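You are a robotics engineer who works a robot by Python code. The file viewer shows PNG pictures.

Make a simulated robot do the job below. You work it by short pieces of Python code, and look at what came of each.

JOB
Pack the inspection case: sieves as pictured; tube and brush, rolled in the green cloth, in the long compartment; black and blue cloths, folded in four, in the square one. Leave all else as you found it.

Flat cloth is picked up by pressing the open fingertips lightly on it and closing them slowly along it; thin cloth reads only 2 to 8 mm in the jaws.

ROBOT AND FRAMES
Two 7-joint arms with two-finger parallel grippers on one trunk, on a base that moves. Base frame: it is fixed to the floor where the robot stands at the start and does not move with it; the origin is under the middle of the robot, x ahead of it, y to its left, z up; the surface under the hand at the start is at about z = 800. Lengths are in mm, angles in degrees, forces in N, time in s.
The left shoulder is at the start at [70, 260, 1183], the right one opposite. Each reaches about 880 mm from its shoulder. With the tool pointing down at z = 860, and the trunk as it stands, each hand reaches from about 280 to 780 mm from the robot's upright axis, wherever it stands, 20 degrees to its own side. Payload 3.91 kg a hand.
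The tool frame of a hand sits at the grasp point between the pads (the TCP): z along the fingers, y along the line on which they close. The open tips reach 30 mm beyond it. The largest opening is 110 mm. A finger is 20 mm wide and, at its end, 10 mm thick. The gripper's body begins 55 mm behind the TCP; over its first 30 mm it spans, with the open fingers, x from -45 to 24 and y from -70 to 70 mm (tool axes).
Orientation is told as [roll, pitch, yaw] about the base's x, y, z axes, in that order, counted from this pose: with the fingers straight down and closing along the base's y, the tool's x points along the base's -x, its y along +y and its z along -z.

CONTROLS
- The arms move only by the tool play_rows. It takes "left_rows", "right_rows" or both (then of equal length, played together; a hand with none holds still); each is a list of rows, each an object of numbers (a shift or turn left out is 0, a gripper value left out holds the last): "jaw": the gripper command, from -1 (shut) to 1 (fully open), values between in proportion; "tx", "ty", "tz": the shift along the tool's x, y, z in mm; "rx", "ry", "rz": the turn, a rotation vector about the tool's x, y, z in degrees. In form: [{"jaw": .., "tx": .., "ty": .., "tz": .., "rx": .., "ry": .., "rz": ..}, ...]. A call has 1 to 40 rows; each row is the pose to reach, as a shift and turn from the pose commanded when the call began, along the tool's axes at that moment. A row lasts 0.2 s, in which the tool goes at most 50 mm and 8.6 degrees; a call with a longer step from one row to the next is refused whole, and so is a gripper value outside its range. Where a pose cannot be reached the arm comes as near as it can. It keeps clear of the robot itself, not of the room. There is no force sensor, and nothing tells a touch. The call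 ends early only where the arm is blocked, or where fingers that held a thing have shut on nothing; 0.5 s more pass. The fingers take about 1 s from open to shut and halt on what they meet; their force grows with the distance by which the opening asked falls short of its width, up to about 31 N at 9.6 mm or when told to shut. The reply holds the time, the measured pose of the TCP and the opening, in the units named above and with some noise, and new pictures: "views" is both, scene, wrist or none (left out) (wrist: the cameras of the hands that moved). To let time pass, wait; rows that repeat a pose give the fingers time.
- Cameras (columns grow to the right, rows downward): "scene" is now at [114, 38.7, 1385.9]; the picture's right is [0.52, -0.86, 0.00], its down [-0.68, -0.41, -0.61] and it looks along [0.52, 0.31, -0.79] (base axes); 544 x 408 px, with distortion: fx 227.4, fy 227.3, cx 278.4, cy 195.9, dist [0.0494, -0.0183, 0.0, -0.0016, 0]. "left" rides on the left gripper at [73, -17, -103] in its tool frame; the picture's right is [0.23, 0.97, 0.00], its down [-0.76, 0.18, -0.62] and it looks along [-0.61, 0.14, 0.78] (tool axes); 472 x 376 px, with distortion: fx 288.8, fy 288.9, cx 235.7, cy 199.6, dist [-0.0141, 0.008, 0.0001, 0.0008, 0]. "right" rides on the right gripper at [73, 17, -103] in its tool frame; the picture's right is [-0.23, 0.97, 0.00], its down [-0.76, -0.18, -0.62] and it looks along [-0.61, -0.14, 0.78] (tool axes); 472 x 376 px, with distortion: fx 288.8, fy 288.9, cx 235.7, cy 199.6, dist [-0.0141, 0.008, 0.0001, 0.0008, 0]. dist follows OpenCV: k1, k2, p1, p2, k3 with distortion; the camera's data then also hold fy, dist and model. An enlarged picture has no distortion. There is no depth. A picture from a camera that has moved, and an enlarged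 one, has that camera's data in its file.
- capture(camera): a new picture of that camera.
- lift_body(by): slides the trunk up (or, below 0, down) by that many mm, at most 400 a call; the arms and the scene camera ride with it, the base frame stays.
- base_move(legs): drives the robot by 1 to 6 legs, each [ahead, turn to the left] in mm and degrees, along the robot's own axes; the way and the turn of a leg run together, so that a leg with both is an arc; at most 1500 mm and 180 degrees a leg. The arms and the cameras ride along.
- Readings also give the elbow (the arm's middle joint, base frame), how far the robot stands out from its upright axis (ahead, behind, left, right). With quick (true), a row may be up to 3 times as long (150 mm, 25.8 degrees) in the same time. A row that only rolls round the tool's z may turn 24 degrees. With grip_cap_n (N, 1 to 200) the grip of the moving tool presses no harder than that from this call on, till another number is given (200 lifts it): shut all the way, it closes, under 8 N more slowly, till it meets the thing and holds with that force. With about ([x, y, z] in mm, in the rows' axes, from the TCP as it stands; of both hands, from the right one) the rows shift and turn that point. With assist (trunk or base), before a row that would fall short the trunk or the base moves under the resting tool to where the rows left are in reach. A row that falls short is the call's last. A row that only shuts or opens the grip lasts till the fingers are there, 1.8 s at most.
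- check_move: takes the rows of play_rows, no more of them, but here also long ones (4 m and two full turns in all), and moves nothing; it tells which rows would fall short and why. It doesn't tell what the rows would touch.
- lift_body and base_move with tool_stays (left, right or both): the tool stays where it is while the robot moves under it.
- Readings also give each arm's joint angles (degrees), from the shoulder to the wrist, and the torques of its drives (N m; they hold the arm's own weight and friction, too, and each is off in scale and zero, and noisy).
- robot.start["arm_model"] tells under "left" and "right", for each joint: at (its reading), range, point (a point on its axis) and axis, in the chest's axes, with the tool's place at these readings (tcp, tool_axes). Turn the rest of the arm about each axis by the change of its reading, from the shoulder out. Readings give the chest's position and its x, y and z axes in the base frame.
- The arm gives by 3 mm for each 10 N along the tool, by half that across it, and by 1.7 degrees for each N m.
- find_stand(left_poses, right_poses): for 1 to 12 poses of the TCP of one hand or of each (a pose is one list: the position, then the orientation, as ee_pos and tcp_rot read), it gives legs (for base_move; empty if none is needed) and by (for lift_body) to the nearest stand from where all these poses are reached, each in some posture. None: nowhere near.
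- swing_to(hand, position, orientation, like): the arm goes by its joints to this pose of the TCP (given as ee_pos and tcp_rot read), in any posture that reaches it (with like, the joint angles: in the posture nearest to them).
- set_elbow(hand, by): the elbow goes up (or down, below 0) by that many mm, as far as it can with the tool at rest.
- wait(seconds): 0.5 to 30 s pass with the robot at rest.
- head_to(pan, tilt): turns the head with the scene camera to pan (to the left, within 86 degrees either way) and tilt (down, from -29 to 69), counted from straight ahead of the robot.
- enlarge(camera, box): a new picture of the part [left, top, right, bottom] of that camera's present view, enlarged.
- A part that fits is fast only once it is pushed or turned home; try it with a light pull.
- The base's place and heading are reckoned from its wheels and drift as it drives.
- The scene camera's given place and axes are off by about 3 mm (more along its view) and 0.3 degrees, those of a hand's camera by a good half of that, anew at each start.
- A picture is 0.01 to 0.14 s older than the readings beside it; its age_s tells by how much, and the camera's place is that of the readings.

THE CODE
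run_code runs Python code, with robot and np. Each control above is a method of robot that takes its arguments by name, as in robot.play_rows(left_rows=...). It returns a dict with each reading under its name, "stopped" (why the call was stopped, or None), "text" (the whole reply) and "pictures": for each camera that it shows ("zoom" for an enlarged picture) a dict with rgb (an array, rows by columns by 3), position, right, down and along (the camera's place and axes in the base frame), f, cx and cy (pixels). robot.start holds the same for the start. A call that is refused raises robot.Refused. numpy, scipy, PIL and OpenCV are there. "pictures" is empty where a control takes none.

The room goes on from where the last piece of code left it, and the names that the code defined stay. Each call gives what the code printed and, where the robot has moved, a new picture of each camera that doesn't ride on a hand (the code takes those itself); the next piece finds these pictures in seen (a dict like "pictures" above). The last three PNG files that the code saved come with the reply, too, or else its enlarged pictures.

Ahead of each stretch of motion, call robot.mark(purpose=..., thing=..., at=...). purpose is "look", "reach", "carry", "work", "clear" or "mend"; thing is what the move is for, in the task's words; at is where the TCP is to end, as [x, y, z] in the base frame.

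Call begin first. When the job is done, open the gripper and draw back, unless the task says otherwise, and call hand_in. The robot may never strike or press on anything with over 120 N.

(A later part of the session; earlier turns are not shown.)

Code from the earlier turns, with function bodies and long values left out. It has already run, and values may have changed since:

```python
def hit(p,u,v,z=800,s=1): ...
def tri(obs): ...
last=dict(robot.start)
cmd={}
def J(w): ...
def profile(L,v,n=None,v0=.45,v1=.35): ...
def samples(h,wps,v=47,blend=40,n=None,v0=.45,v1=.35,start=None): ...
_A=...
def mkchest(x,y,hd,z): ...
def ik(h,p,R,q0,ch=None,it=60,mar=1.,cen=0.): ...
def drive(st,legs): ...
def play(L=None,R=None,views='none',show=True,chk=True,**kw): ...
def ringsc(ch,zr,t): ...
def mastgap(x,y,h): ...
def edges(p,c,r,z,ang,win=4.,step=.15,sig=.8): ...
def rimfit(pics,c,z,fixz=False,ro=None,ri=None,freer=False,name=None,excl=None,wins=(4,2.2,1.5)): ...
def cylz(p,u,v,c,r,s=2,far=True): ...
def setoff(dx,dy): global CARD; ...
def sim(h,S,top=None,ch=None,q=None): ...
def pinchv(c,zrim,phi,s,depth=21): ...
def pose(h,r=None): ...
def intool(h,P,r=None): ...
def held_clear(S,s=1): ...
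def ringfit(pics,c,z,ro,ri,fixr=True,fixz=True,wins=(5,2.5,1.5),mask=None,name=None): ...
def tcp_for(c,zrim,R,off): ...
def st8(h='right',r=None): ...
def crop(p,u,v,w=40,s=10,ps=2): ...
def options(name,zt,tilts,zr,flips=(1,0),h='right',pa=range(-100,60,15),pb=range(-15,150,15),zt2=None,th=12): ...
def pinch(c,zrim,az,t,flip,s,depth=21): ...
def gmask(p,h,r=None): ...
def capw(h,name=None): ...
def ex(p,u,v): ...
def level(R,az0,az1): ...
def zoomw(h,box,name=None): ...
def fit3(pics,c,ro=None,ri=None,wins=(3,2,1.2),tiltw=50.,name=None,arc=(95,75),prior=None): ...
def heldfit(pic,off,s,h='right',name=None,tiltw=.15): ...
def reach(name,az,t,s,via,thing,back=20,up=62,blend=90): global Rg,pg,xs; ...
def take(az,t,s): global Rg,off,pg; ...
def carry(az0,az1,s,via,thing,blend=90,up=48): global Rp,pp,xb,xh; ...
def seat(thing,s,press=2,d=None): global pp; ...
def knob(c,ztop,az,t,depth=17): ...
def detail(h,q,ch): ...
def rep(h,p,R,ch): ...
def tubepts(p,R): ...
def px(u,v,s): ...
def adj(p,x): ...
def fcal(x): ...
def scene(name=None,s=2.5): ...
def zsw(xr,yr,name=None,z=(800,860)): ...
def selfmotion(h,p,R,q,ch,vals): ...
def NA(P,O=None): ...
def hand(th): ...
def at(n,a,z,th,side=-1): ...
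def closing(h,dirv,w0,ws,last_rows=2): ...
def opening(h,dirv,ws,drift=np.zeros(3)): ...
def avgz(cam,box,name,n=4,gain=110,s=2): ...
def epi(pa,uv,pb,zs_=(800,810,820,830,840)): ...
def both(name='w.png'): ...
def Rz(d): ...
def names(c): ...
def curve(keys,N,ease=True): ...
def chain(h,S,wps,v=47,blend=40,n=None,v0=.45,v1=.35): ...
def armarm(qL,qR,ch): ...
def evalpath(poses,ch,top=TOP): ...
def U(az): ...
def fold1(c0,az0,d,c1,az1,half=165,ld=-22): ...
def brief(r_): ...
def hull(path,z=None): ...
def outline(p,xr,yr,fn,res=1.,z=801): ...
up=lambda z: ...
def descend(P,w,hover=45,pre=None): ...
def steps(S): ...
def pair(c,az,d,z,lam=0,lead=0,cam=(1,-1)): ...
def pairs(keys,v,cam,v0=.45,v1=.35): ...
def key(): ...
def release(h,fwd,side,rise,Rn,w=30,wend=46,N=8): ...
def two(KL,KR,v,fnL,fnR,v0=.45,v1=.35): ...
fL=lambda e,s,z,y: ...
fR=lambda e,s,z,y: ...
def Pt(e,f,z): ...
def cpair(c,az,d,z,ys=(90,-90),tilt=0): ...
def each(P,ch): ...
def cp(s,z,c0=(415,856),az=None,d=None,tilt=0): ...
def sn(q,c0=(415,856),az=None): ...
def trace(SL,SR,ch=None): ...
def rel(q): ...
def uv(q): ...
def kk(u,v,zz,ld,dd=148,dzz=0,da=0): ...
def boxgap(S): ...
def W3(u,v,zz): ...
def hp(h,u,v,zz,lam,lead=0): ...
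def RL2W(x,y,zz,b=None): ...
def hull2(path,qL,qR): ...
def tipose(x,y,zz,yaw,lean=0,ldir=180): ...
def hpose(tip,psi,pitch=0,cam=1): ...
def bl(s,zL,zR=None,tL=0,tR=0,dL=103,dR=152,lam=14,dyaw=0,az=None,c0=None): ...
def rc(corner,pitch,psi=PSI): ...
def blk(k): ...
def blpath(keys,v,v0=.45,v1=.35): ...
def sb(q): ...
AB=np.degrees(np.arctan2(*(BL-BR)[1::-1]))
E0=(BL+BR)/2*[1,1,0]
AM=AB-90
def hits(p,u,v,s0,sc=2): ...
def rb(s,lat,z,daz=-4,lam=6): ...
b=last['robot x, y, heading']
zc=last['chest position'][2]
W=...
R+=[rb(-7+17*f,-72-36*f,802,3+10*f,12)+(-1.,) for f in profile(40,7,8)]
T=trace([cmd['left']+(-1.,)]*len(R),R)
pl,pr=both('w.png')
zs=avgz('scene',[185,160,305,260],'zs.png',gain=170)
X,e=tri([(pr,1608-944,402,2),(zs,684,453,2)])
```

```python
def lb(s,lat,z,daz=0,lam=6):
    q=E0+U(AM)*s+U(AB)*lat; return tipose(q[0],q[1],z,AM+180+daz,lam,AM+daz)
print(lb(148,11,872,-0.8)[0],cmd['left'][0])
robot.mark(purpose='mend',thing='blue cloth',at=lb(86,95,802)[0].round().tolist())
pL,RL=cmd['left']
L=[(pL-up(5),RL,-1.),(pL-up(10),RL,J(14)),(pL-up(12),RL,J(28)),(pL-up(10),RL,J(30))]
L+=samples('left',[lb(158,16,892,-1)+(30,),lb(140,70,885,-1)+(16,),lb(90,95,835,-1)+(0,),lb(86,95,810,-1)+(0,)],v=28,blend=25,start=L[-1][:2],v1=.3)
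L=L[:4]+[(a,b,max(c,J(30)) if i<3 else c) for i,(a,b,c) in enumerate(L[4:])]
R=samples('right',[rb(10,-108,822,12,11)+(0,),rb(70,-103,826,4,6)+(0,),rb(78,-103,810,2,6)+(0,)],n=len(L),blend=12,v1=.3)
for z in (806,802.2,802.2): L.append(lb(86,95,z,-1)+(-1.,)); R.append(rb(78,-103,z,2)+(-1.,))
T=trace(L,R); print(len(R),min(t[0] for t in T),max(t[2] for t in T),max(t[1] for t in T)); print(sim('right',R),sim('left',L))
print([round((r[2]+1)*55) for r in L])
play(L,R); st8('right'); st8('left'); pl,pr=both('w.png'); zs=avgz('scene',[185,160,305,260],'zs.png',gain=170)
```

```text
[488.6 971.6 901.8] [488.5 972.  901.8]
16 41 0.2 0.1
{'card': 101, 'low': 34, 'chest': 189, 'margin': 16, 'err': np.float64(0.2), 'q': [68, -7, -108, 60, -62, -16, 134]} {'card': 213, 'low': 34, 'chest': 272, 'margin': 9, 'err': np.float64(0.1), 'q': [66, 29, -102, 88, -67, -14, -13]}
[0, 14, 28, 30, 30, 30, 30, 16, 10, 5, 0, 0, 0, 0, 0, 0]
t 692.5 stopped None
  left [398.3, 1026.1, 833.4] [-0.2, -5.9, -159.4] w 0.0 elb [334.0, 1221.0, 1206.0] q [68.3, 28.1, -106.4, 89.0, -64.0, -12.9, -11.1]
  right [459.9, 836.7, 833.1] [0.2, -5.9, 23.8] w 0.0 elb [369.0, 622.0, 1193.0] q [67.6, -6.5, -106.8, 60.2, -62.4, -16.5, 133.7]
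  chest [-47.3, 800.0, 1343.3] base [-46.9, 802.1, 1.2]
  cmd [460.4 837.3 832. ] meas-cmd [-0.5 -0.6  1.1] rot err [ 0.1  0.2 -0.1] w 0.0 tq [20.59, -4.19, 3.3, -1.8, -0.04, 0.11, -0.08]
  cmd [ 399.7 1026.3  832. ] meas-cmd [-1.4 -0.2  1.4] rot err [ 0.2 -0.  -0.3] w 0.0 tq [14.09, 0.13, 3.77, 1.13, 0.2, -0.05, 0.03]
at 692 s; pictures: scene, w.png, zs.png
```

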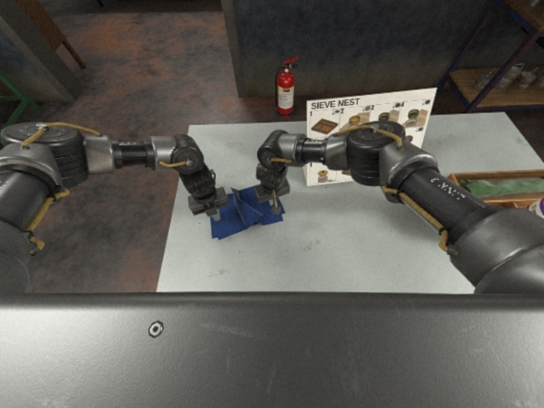

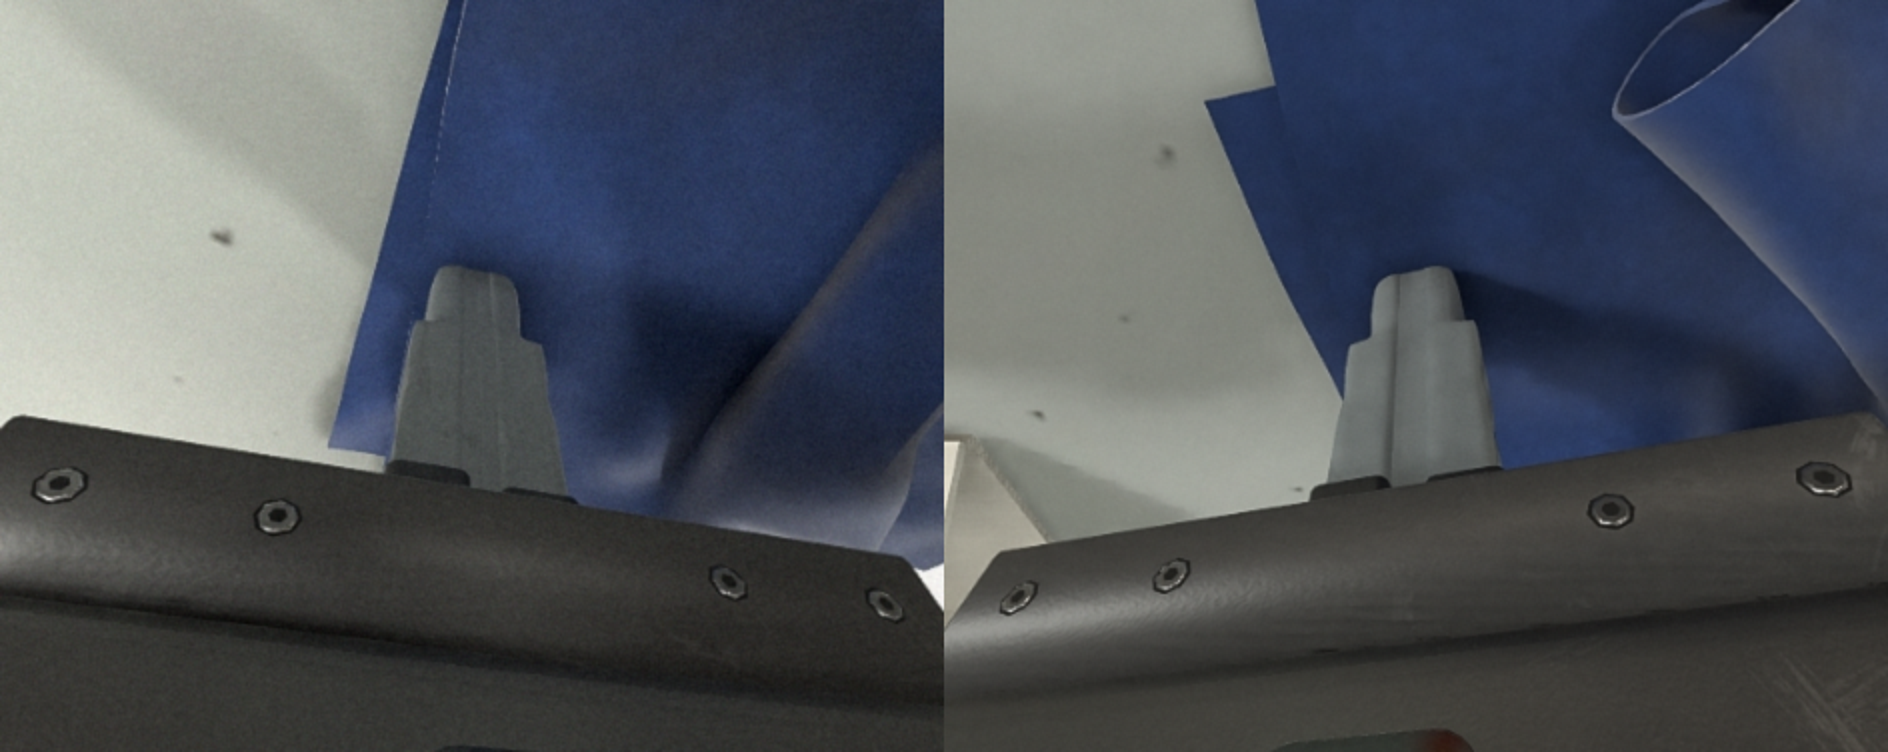

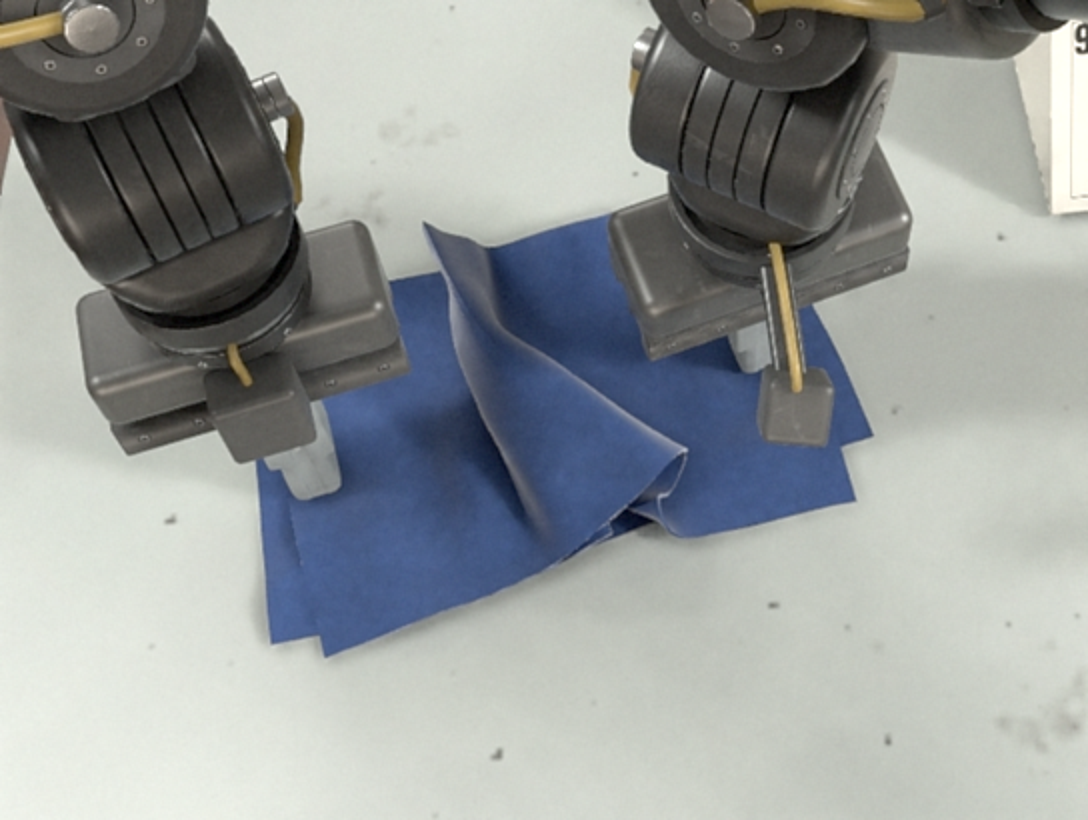

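```python
robot.mark(purpose='mend',thing='blue cloth',at=lb(85,141,802)[0].round().tolist())
F=profile(50,7,10)
L=[lb(86-1*f,95+47*f,802.2,-1)+(-1.,) for f in F]; R=[rb(78,-103-37*f,802.2,2-2*f)+(-1.,) for f in F]
print(sim('right',R),sim('left',L))
play(L,R); st8('right'); st8('left'); pl,pr=both('w.png'); zs=avgz('scene',[185,160,305,260],'zs.png',gain=170)
```

```text
{'card': 68, 'low': 34, 'chest': 243, 'margin': 16, 'err': np.float64(0.0), 'q': [68, -2, -107, 62, -62, -16, 133]} {'card': 292, 'low': 34, 'chest': 270, 'margin': 20, 'err': np.float64(0.0), 'q': [68, 35, -107, 93, -62, -14, -14]}
t 695.0 stopped None
  left [380.4, 1068.0, 833.3] [0.0, -5.9, -159.4] w 0.0 elb [313.0, 1260.0, 1211.0] q [67.7, 34.8, -106.8, 93.5, -62.5, -14.1, -13.9]
  right [473.0, 803.7, 833.1] [0.1, -5.7, 22.1] w 0.0 elb [376.0, 594.0, 1198.0] q [68.6, -2.3, -107.7, 62.8, -61.3, -15.5, 134.2]
  chest [-47.0, 800.2, 1343.9] base [-46.9, 802.1, 1.2]
  cmd [474.2 803.  832. ] meas-cmd [-1.2  0.7  1.1] rot err [-0.   0.3  0.2] w 0.0 tq [22.65, -1.44, 2.85, -2.54, -0.37, -0.32, -0.13]
  cmd [ 381.2 1069.6  832. ] meas-cmd [-0.8 -1.6  1.3] rot err [ 0.  -0.1 -0.3] w 0.0 tq [13.77, 3.25, 3.07, 0.86, -0.56, -0.26, 0.08]
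at 695 s; pictures: scene, w.png, zs.png
```

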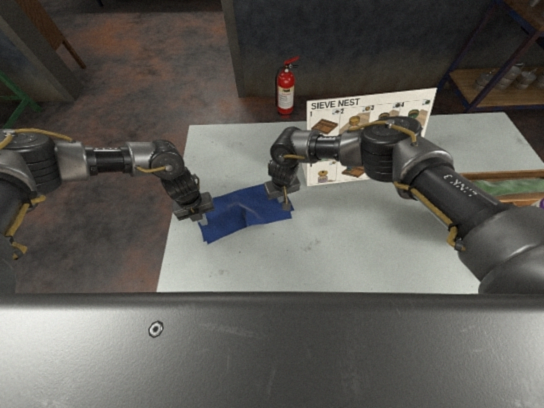

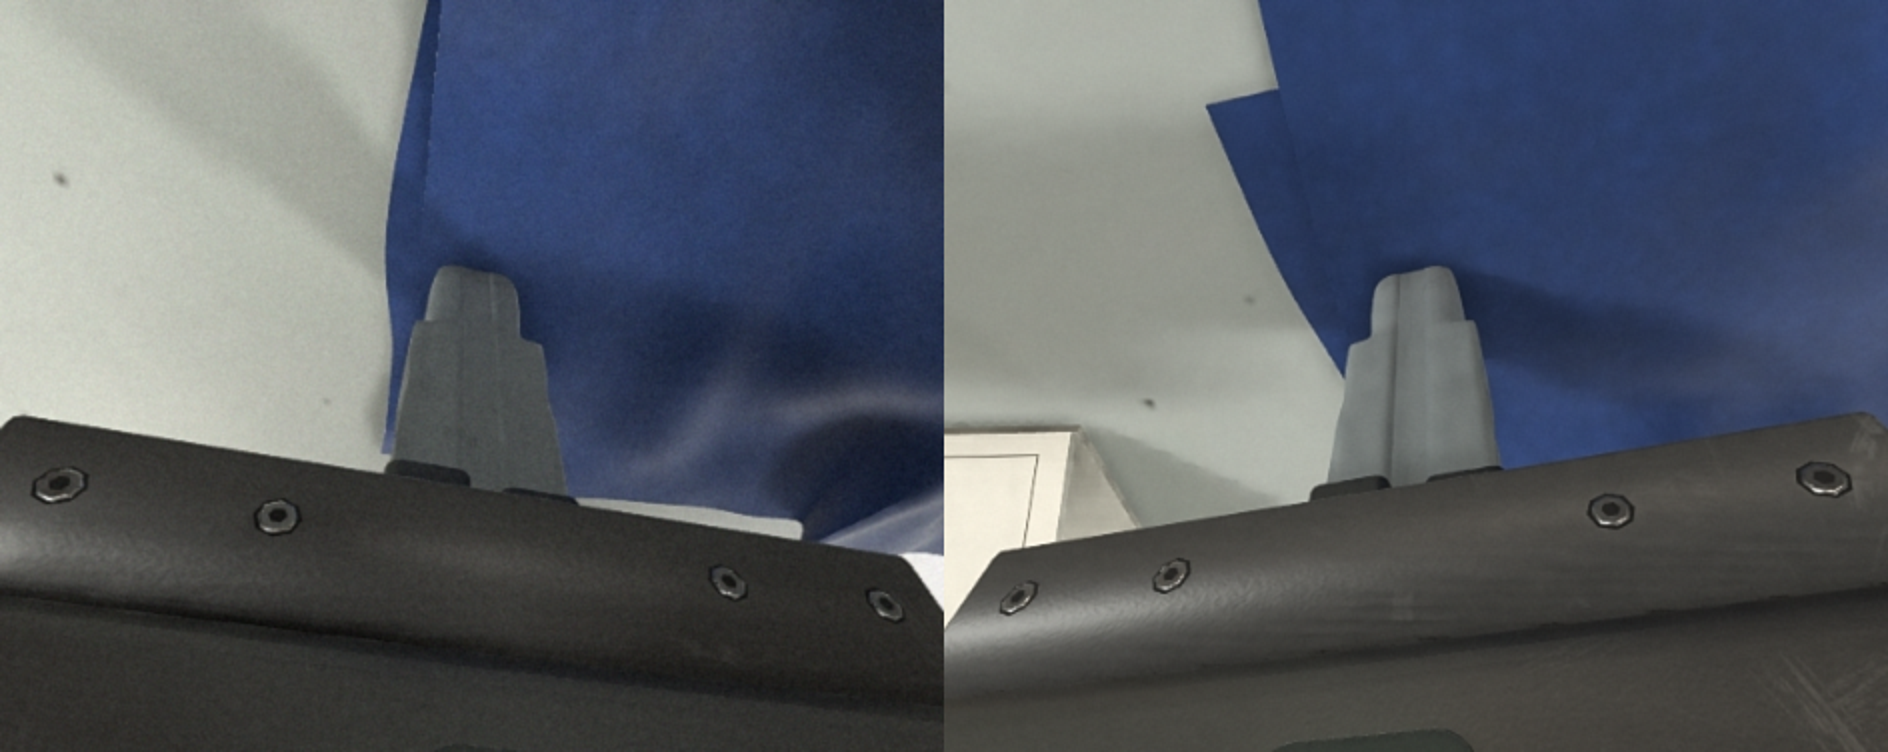

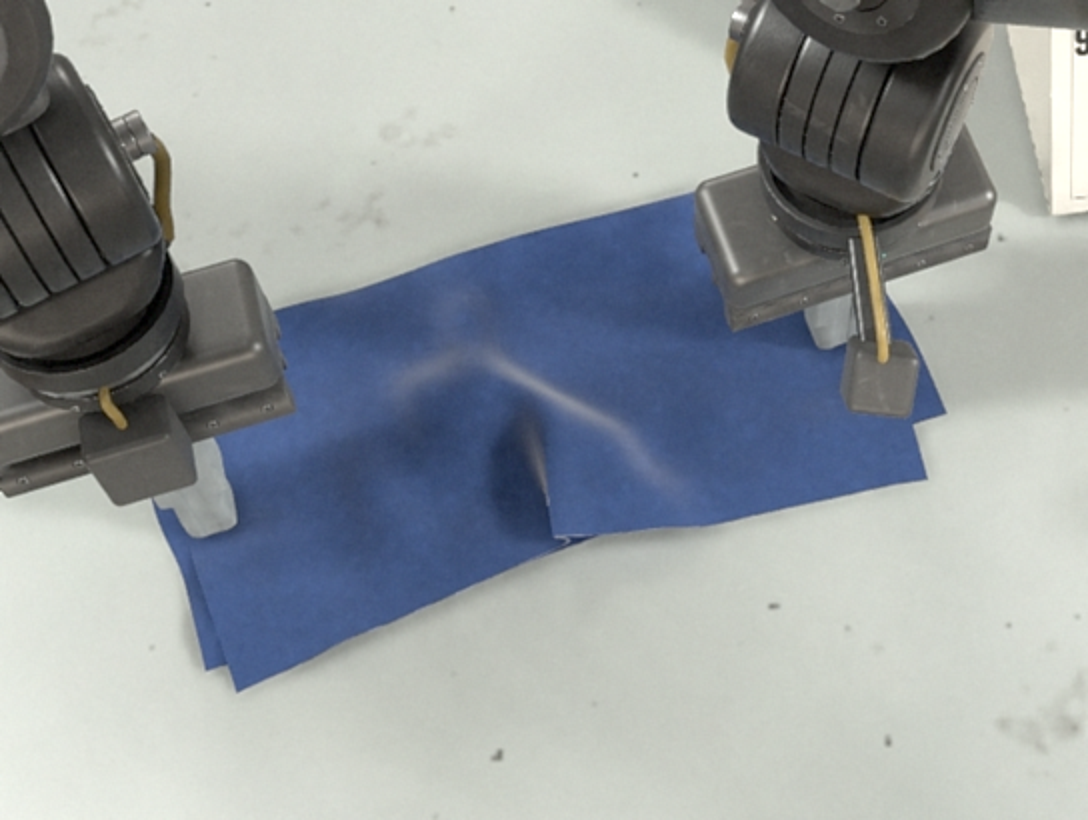

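```python
for nm,uv_ in [('topL',(239,691)),('lowL',(205,668)),('topR',(927,479)),('lowR',(946,412)),('crease',(556,538)),('lowedge',(592,536)),('edge',(700,526)),('edgeL',(420,608)),('fold',(470,250)),('foldL',(290,307)),('foldR',(690,195))]: print(nm, sb(hit(zs,*uv_,802,2)))
print(sb(hit(pr,1207-944,104,802,2)), sb(hit(pl,383,452,802,2)))
zs2=avgz('scene',[228,200,272,236],'zs2.png',gain=150)
```

```text
topL [  1. 148. 802.]
lowL [ 15. 159. 802.]
topR [  -8. -148.  802.]
lowR [  18. -168.  802.]
crease [ 21.   9. 802.]
lowedge [ 16.  -5. 802.]
edge [  5. -49. 802.]
edgeL [ 10.  71. 802.]
fold [171.   6. 802.]
foldL [170.  90. 802.]
foldR [164. -98. 802.]
[  20. -168.  802.] [ 17. 157. 802.]
at 695 s; pictures: zs2.png
```

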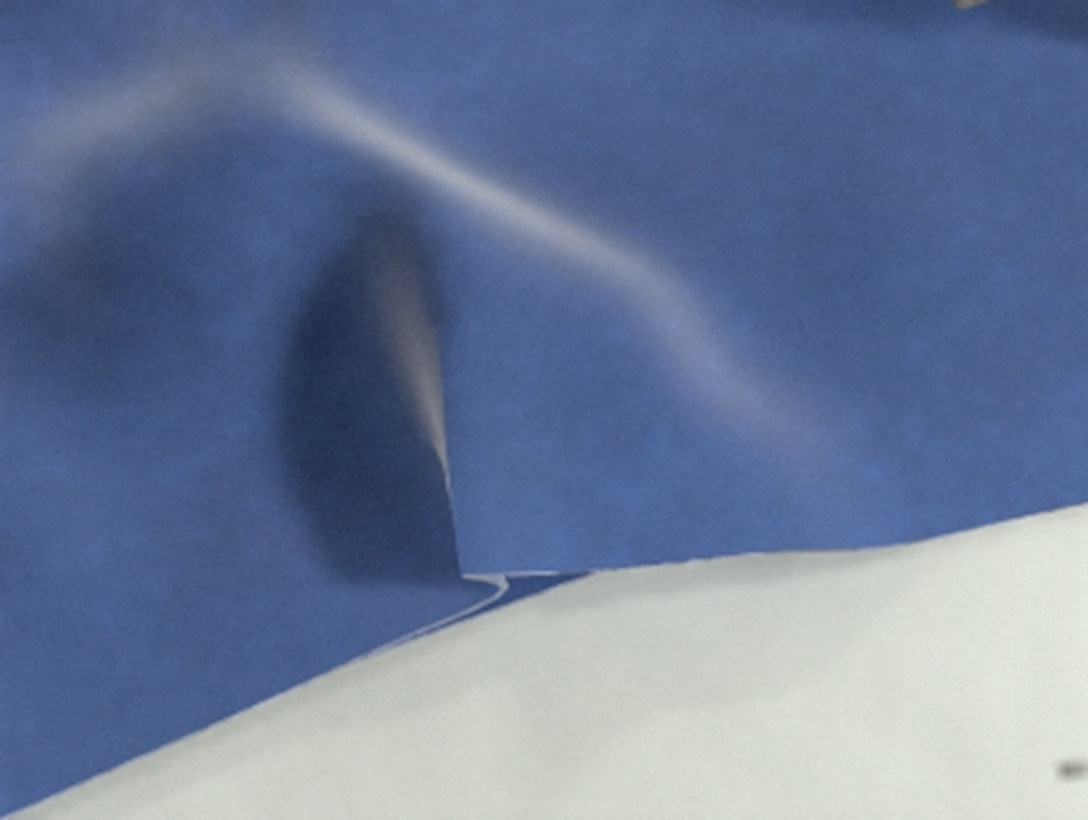

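```python
robot.mark(purpose='mend',thing='blue cloth',at=rb(31,-152,802,6,12)[0].round().tolist())
WL=[lb(85,141,818,-1,6)+(0,),lb(24,134,820,2,-11)+(0,),lb(17,134,809,2,-12)+(0,)]
WR=[rb(78,-139,818,0,6)+(0,),rb(16,-135,820,-3,11)+(0,),rb(9,-135,809,-3,12)+(0,)]
L=samples('left',WL,v=24,blend=10,v1=.3); R=samples('right',WR,n=len(L),blend=10,v1=.3)
for z in (805,802,802): L.append(lb(17,134,z,2,-12)+(-1.,)); R.append(rb(9,-135,z,-3,12)+(-1.,))
F=profile(28,6,7)
L+=[lb(17+11*f,134+11*f,802,2-4*f,-12)+(-1.,) for f in F]; R+=[rb(9+22*f,-135-17*f,802,-3+8*f,12)+(-1.,) for f in F]
print(len(L),sim('right',R),sim('left',L))
play(L,R); st8('right'); st8('left'); pl,pr=both('w.png'); zs=avgz('scene',[185,160,305,260],'zs.png',gain=170)
```

```text
18 {'card': 71, 'low': 31, 'chest': 189, 'margin': 20, 'err': np.float64(0.2), 'q': [68, 7, -110, 84, -57, -28, 137]} {'card': 336, 'low': 26, 'chest': 142, 'margin': 13, 'err': np.float64(0.1), 'q': [63, 33, -112, 114, -64, -47, 6]}
t 699.2 stopped None
  left [316.5, 1046.6, 833.1] [0.2, 11.8, -160.0] w 0.0 elb [307.0, 1252.0, 1186.0] q [64.0, 33.2, -113.1, 114.4, -64.6, -46.4, 6.8]
  right [431.0, 772.2, 832.9] [0.1, -11.8, 27.0] w 0.0 elb [377.0, 530.0, 1190.0] q [67.7, 7.4, -108.8, 84.2, -57.5, -28.6, 136.9]
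  chest [-47.2, 800.1, 1342.7] base [-46.9, 802.1, 1.2]
  cmd [432.4 772.7 831.3] meas-cmd [-1.4 -0.5  1.6] rot err [-0.   0.2  0.1] w 0.0 tq [20.94, -1.61, 4.14, -2.29, 0.02, -0.27, -0.09]
  cmd [ 318.4 1047.8  831.3] meas-cmd [-1.9 -1.2  1.8] rot err [-0.3  0.1  0. ] w 0.0 tq [12.18, 2.28, 2.85, 1.84, -0.3, -0.25, 0.07]
at 699 s; pictures: scene, w.png, zs.png
```

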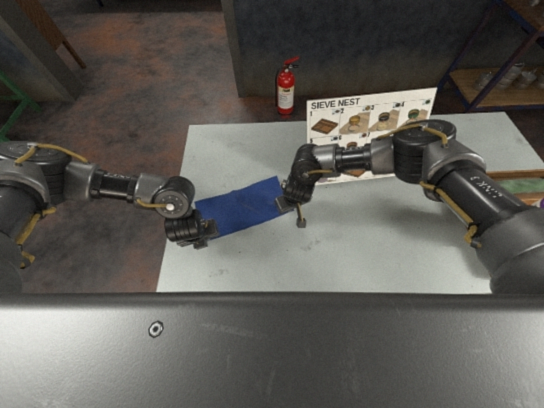

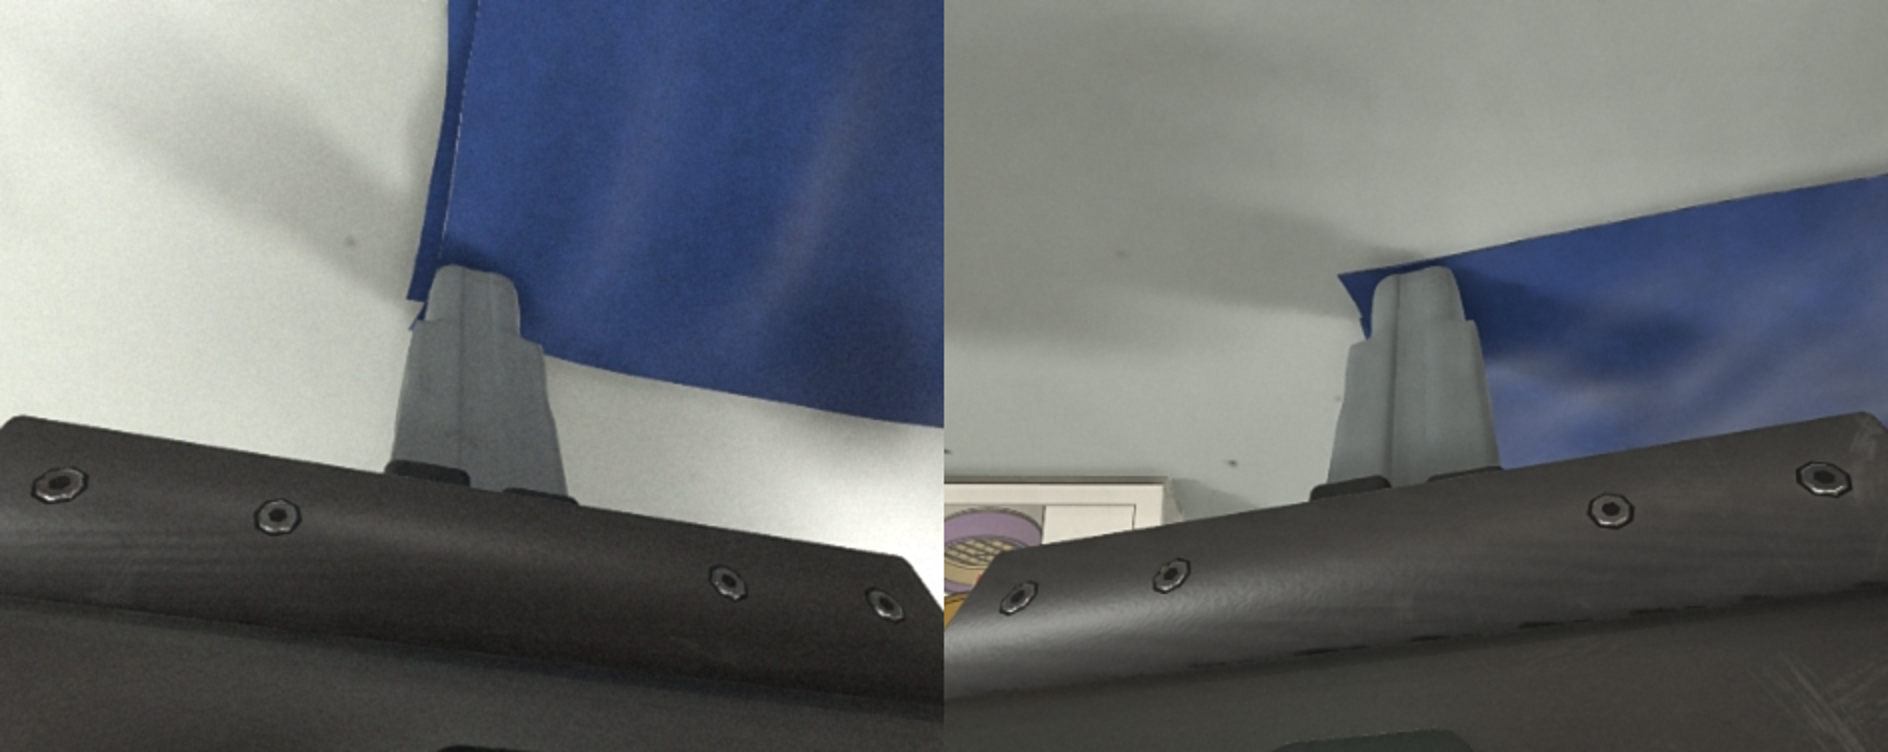

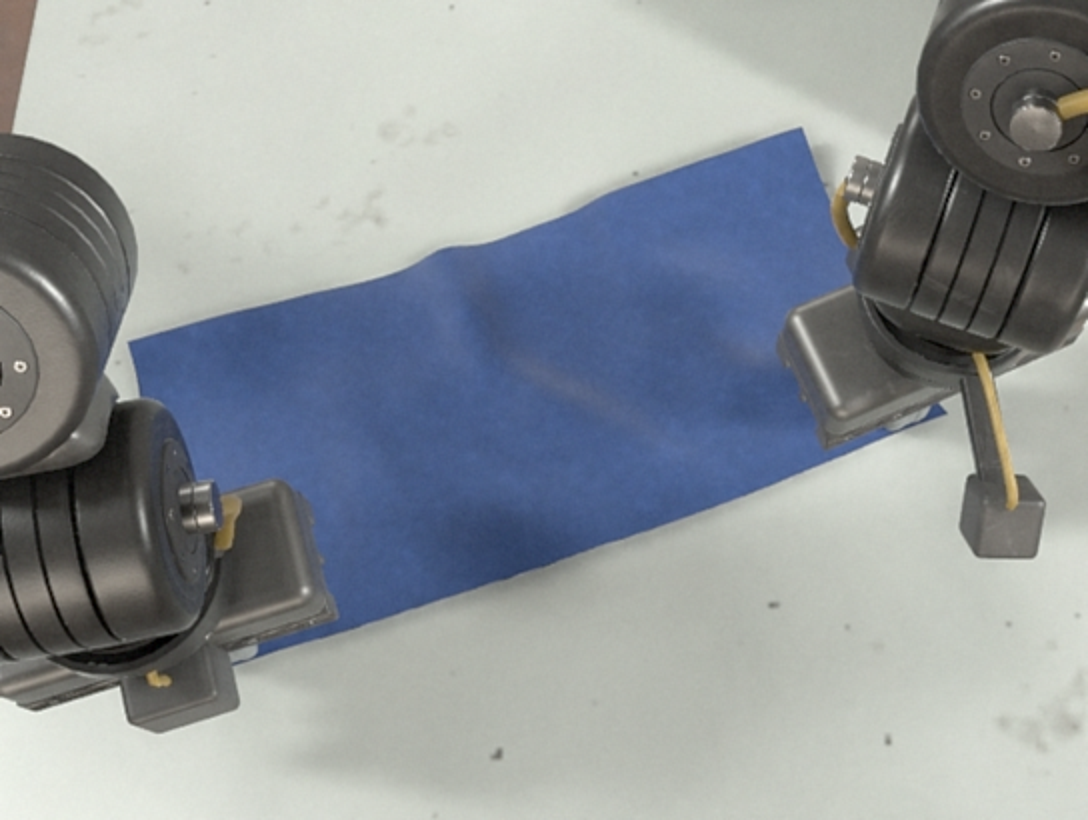

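```python
for nm,uv_ in [('farL',(130,342)),('farR',(802,128)),('topR',(946,412)),('e1',(300,641)),('e2',(500,580)),('e3',(620,540)),('e4',(780,470)),('f1',(300,297)),('f2',(445,249)),('f3',(600,196))]: print(nm, sb(hit(zs,*uv_,802,2)))
for nm,uv_ in [('topR',(1338-944,274)),('lowR',(1358-944,320))]: print(nm, sb(hit(pr,*uv_,802,2)))
for nm,uv_ in [('lowL',(407,298)),('topL',(410,329))]: print(nm, sb(hit(pl,*uv_,802,2)))
```

```text
farL [176. 161. 802.]
farR [ 181. -160.  802.]
topR [  18. -167.  802.]
e1 [ 13. 120. 802.]
e2 [ 10.  36. 802.]
e3 [ 10. -16. 802.]
e4 [ 17. -90. 802.]
f1 [172.  85. 802.]
f2 [174.  17. 802.]
f3 [177. -58. 802.]
topR [  17. -169.  802.]
lowR [  33. -167.  802.]
lowL [ 24. 161. 802.]
topL [ 15. 159. 802.]
at 699 s; pictures: none, as the robot has not moved
```

```python
robot.mark(purpose='work',thing='blue cloth',at=rb(98,-112,802,0,6)[0].round().tolist())
WL=[lb(28,145,816,-2,-11)+(0,),lb(92,124,820,0,4)+(0,),lb(98,122,809,0,6)+(0,)]
WR=[rb(31,-152,816,5,11)+(0,),rb(92,-126,820,0,7)+(0,),rb(98,-124,809,0,6)+(0,)]
L=samples('left',WL,v=24,blend=10,v1=.3); R=samples('right',WR,n=len(L),blend=10,v1=.3)
for z in (805,802.2,802.2): L.append(lb(98,122,z,0,6)+(-1.,)); R.append(rb(98,-124,z,0,6)+(-1.,))
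F=profile(12,3.5,5)
L+=[lb(98,122-11*f,802.2,0,6)+(-1.,) for f in F]; R+=[rb(98,-124+11*f,802.2,0,6)+(-1.,) for f in F]
print(len(L),sim('right',R),sim('left',L),min(t[0] for t in trace(L,R)))
play(L,R); st8('right'); st8('left'); pl,pr=both('w.png'); zs=avgz('scene',[185,160,305,260],'zs.png',gain=170)
```

```text
15 {'card': 75, 'low': 34, 'chest': 220, 'margin': 15, 'err': np.float64(0.1), 'q': [68, -8, -108, 53, -61, -13, 131]} {'card': 305, 'low': 34, 'chest': 153, 'margin': 18, 'err': np.float64(0.2), 'q': [69, 30, -107, 88, -63, -11, -13]} 82
t 702.4 stopped None
  left [403.3, 1046.2, 832.9] [-0.1, -6.0, -158.2] w 0.0 elb [328.0, 1235.0, 1209.0] q [68.3, 30.4, -106.3, 88.2, -63.4, -11.9, -13.0]
  right [482.4, 833.9, 832.8] [-0.2, -5.9, 21.9] w 0.0 elb [368.0, 632.0, 1196.0] q [68.0, -8.1, -107.4, 53.5, -61.6, -13.4, 131.6]
  chest [-47.0, 800.3, 1343.4] base [-46.9, 802.1, 1.2]
  cmd [482.6 835.6 832. ] meas-cmd [-0.2 -1.7  0.8] rot err [-0.2  0.  -0. ] w 0.0 tq [20.49, -5.05, 3.78, -1.56, 0.13, 0.12, -0.03]
  cmd [ 404.8 1045.7  832. ] meas-cmd [-1.5  0.5  0.9] rot err [ 0.1  0.  -0.1] w 0.0 tq [14.17, 0.29, 4.25, 1.41, 0.23, -0.11, 0.09]
at 702 s; pictures: scene, w.png, zs.png
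```

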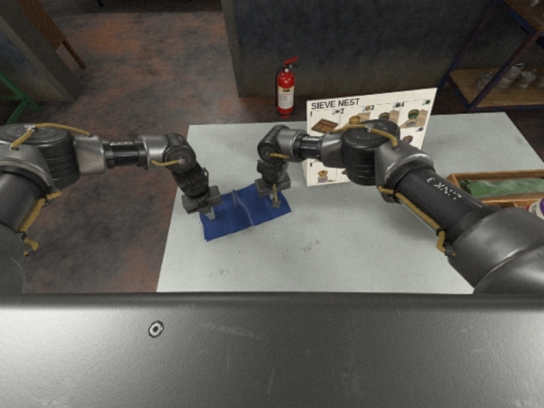

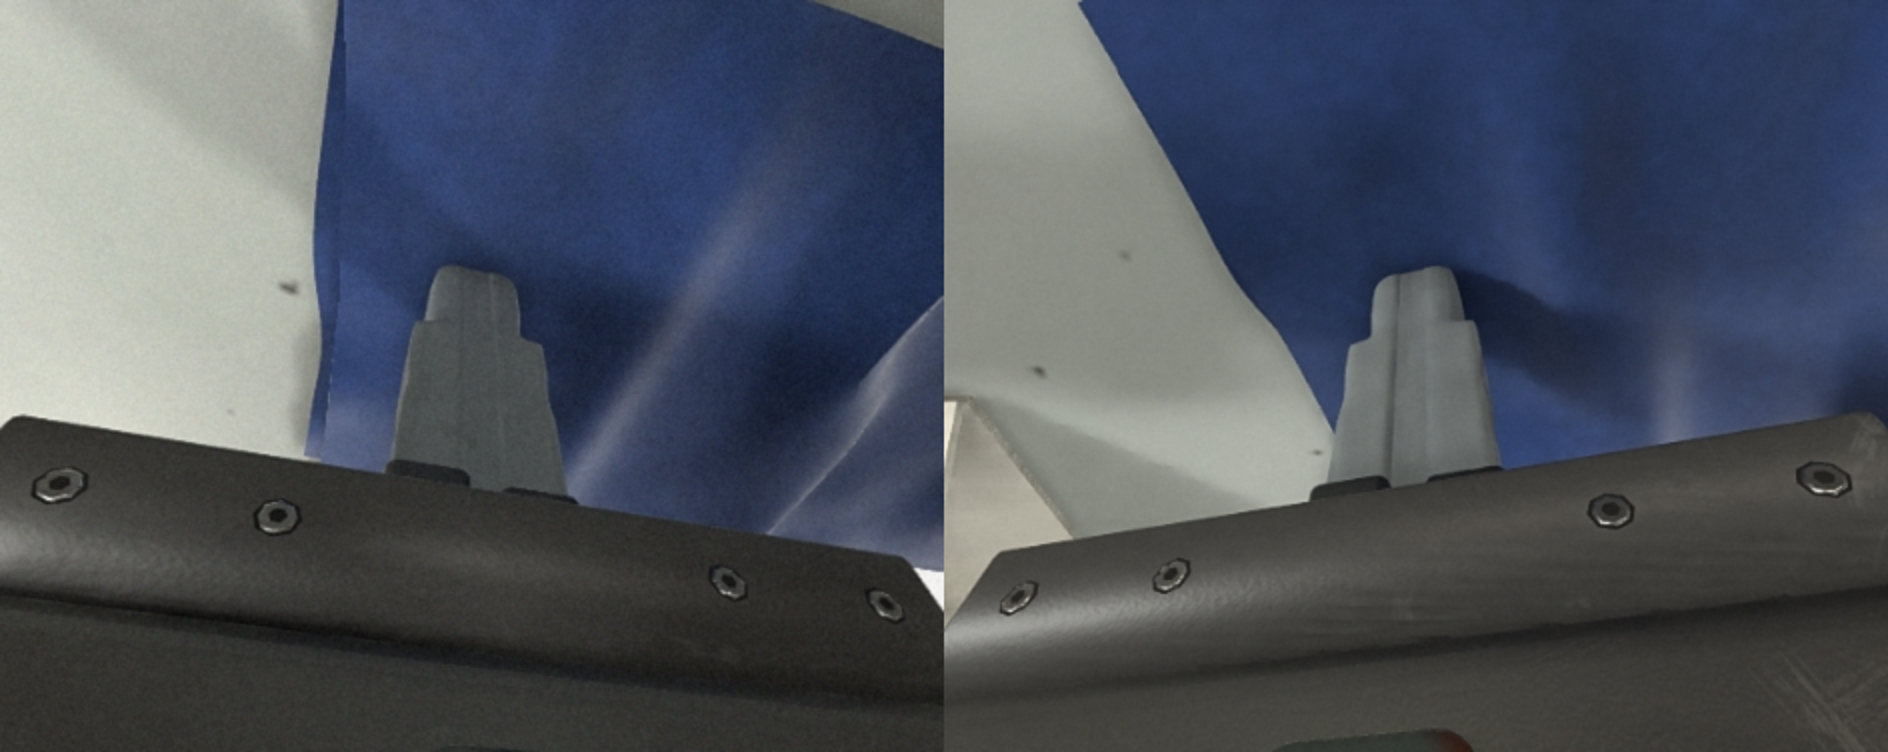

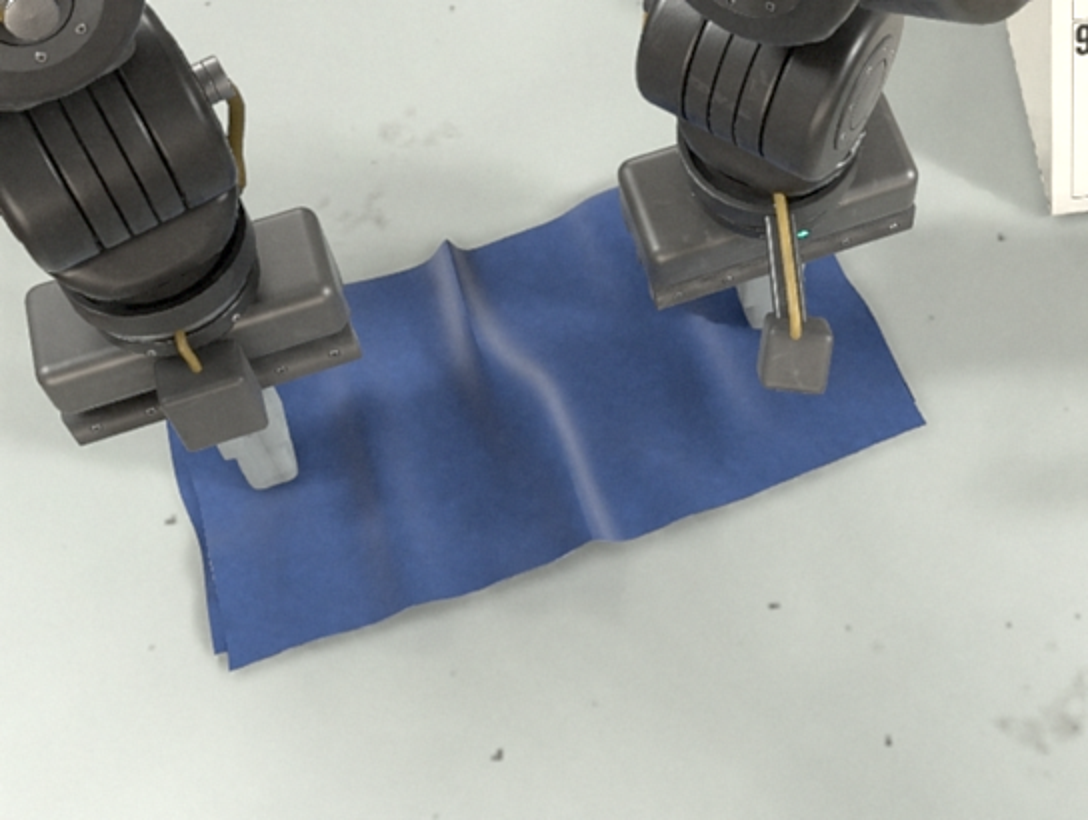

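```python
for nm,uv_,z in [('topL',(230,670),802),('lowL',(215,653),802),('topR',(926,424),802),('lowR',(914,401),802),('ridge open',(597,541),810),('ridge fold',(447,240),818),('ridge2',(410,607),806),('mid',(540,385),812),('m2',(465,340),815)]: print(nm, sb(hit(zs,*uv_,z,2)))
zs2=avgz('scene',[215,180,280,240],'zs2.png',gain=130)
```

```text
topL [ 11. 150. 802.]
lowL [ 20. 154. 802.]
topR [  16. -157.  802.]
lowR [  28. -156.  802.]
ridge open [ 10.  -6. 810.]
ridge fold [169.  15. 818.]
ridge2 [ 10.  74. 806.]
mid [ 87.  -4. 812.]
m2 [118.  21. 815.]
at 702 s; pictures: zs2.png
```

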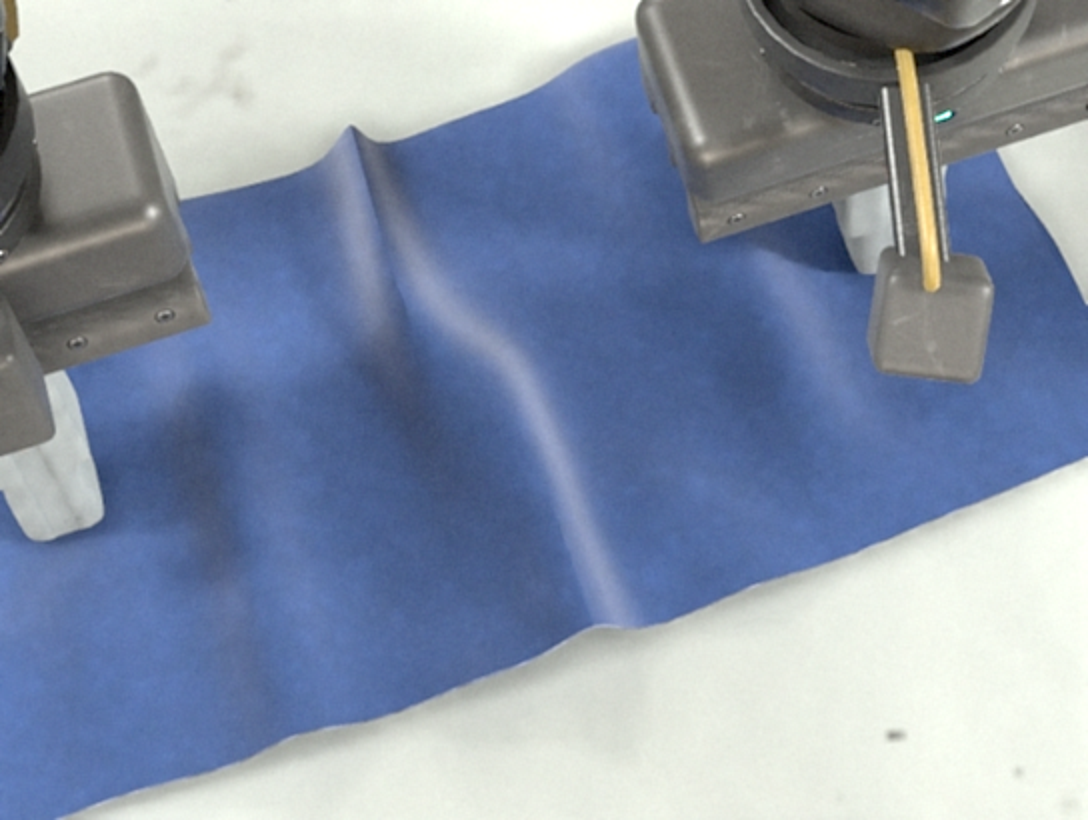

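```python
F=profile(10,3.5,4)
L=[lb(98-2*f,111-9*f,802.2,2*f,6)+(-1.,) for f in F]; R=[rb(98-2*f,-113+9*f,802.2,-2*f,6)+(-1.,) for f in F]
print(min(t[0] for t in trace(L,R)))
play(L,R); pl,pr=both('w.png'); zs=avgz('scene',[185,160,305,260],'zs.png',gain=170); zs2=avgz('scene',[215,180,280,240],'zs2.png',gain=130)
```

```text
62
t 703.5 stopped None
  left [404.8, 1037.4, 832.8] [-0.3, -5.7, -156.4] w 0.0 elb [331.0, 1228.0, 1207.0] q [68.1, 29.3, -105.8, 87.9, -63.9, -12.5, -10.4]
  right [477.4, 842.0, 832.8] [-0.4, -6.0, 20.2] w 0.0 elb [365.0, 639.0, 1194.0] q [67.6, -9.2, -106.9, 53.1, -62.2, -14.5, 133.7]
  chest [-47.0, 800.3, 1343.4] base [-46.9, 802.1, 1.2]
at 704 s; pictures: scene, w.png, zs.png, zs2.png
```

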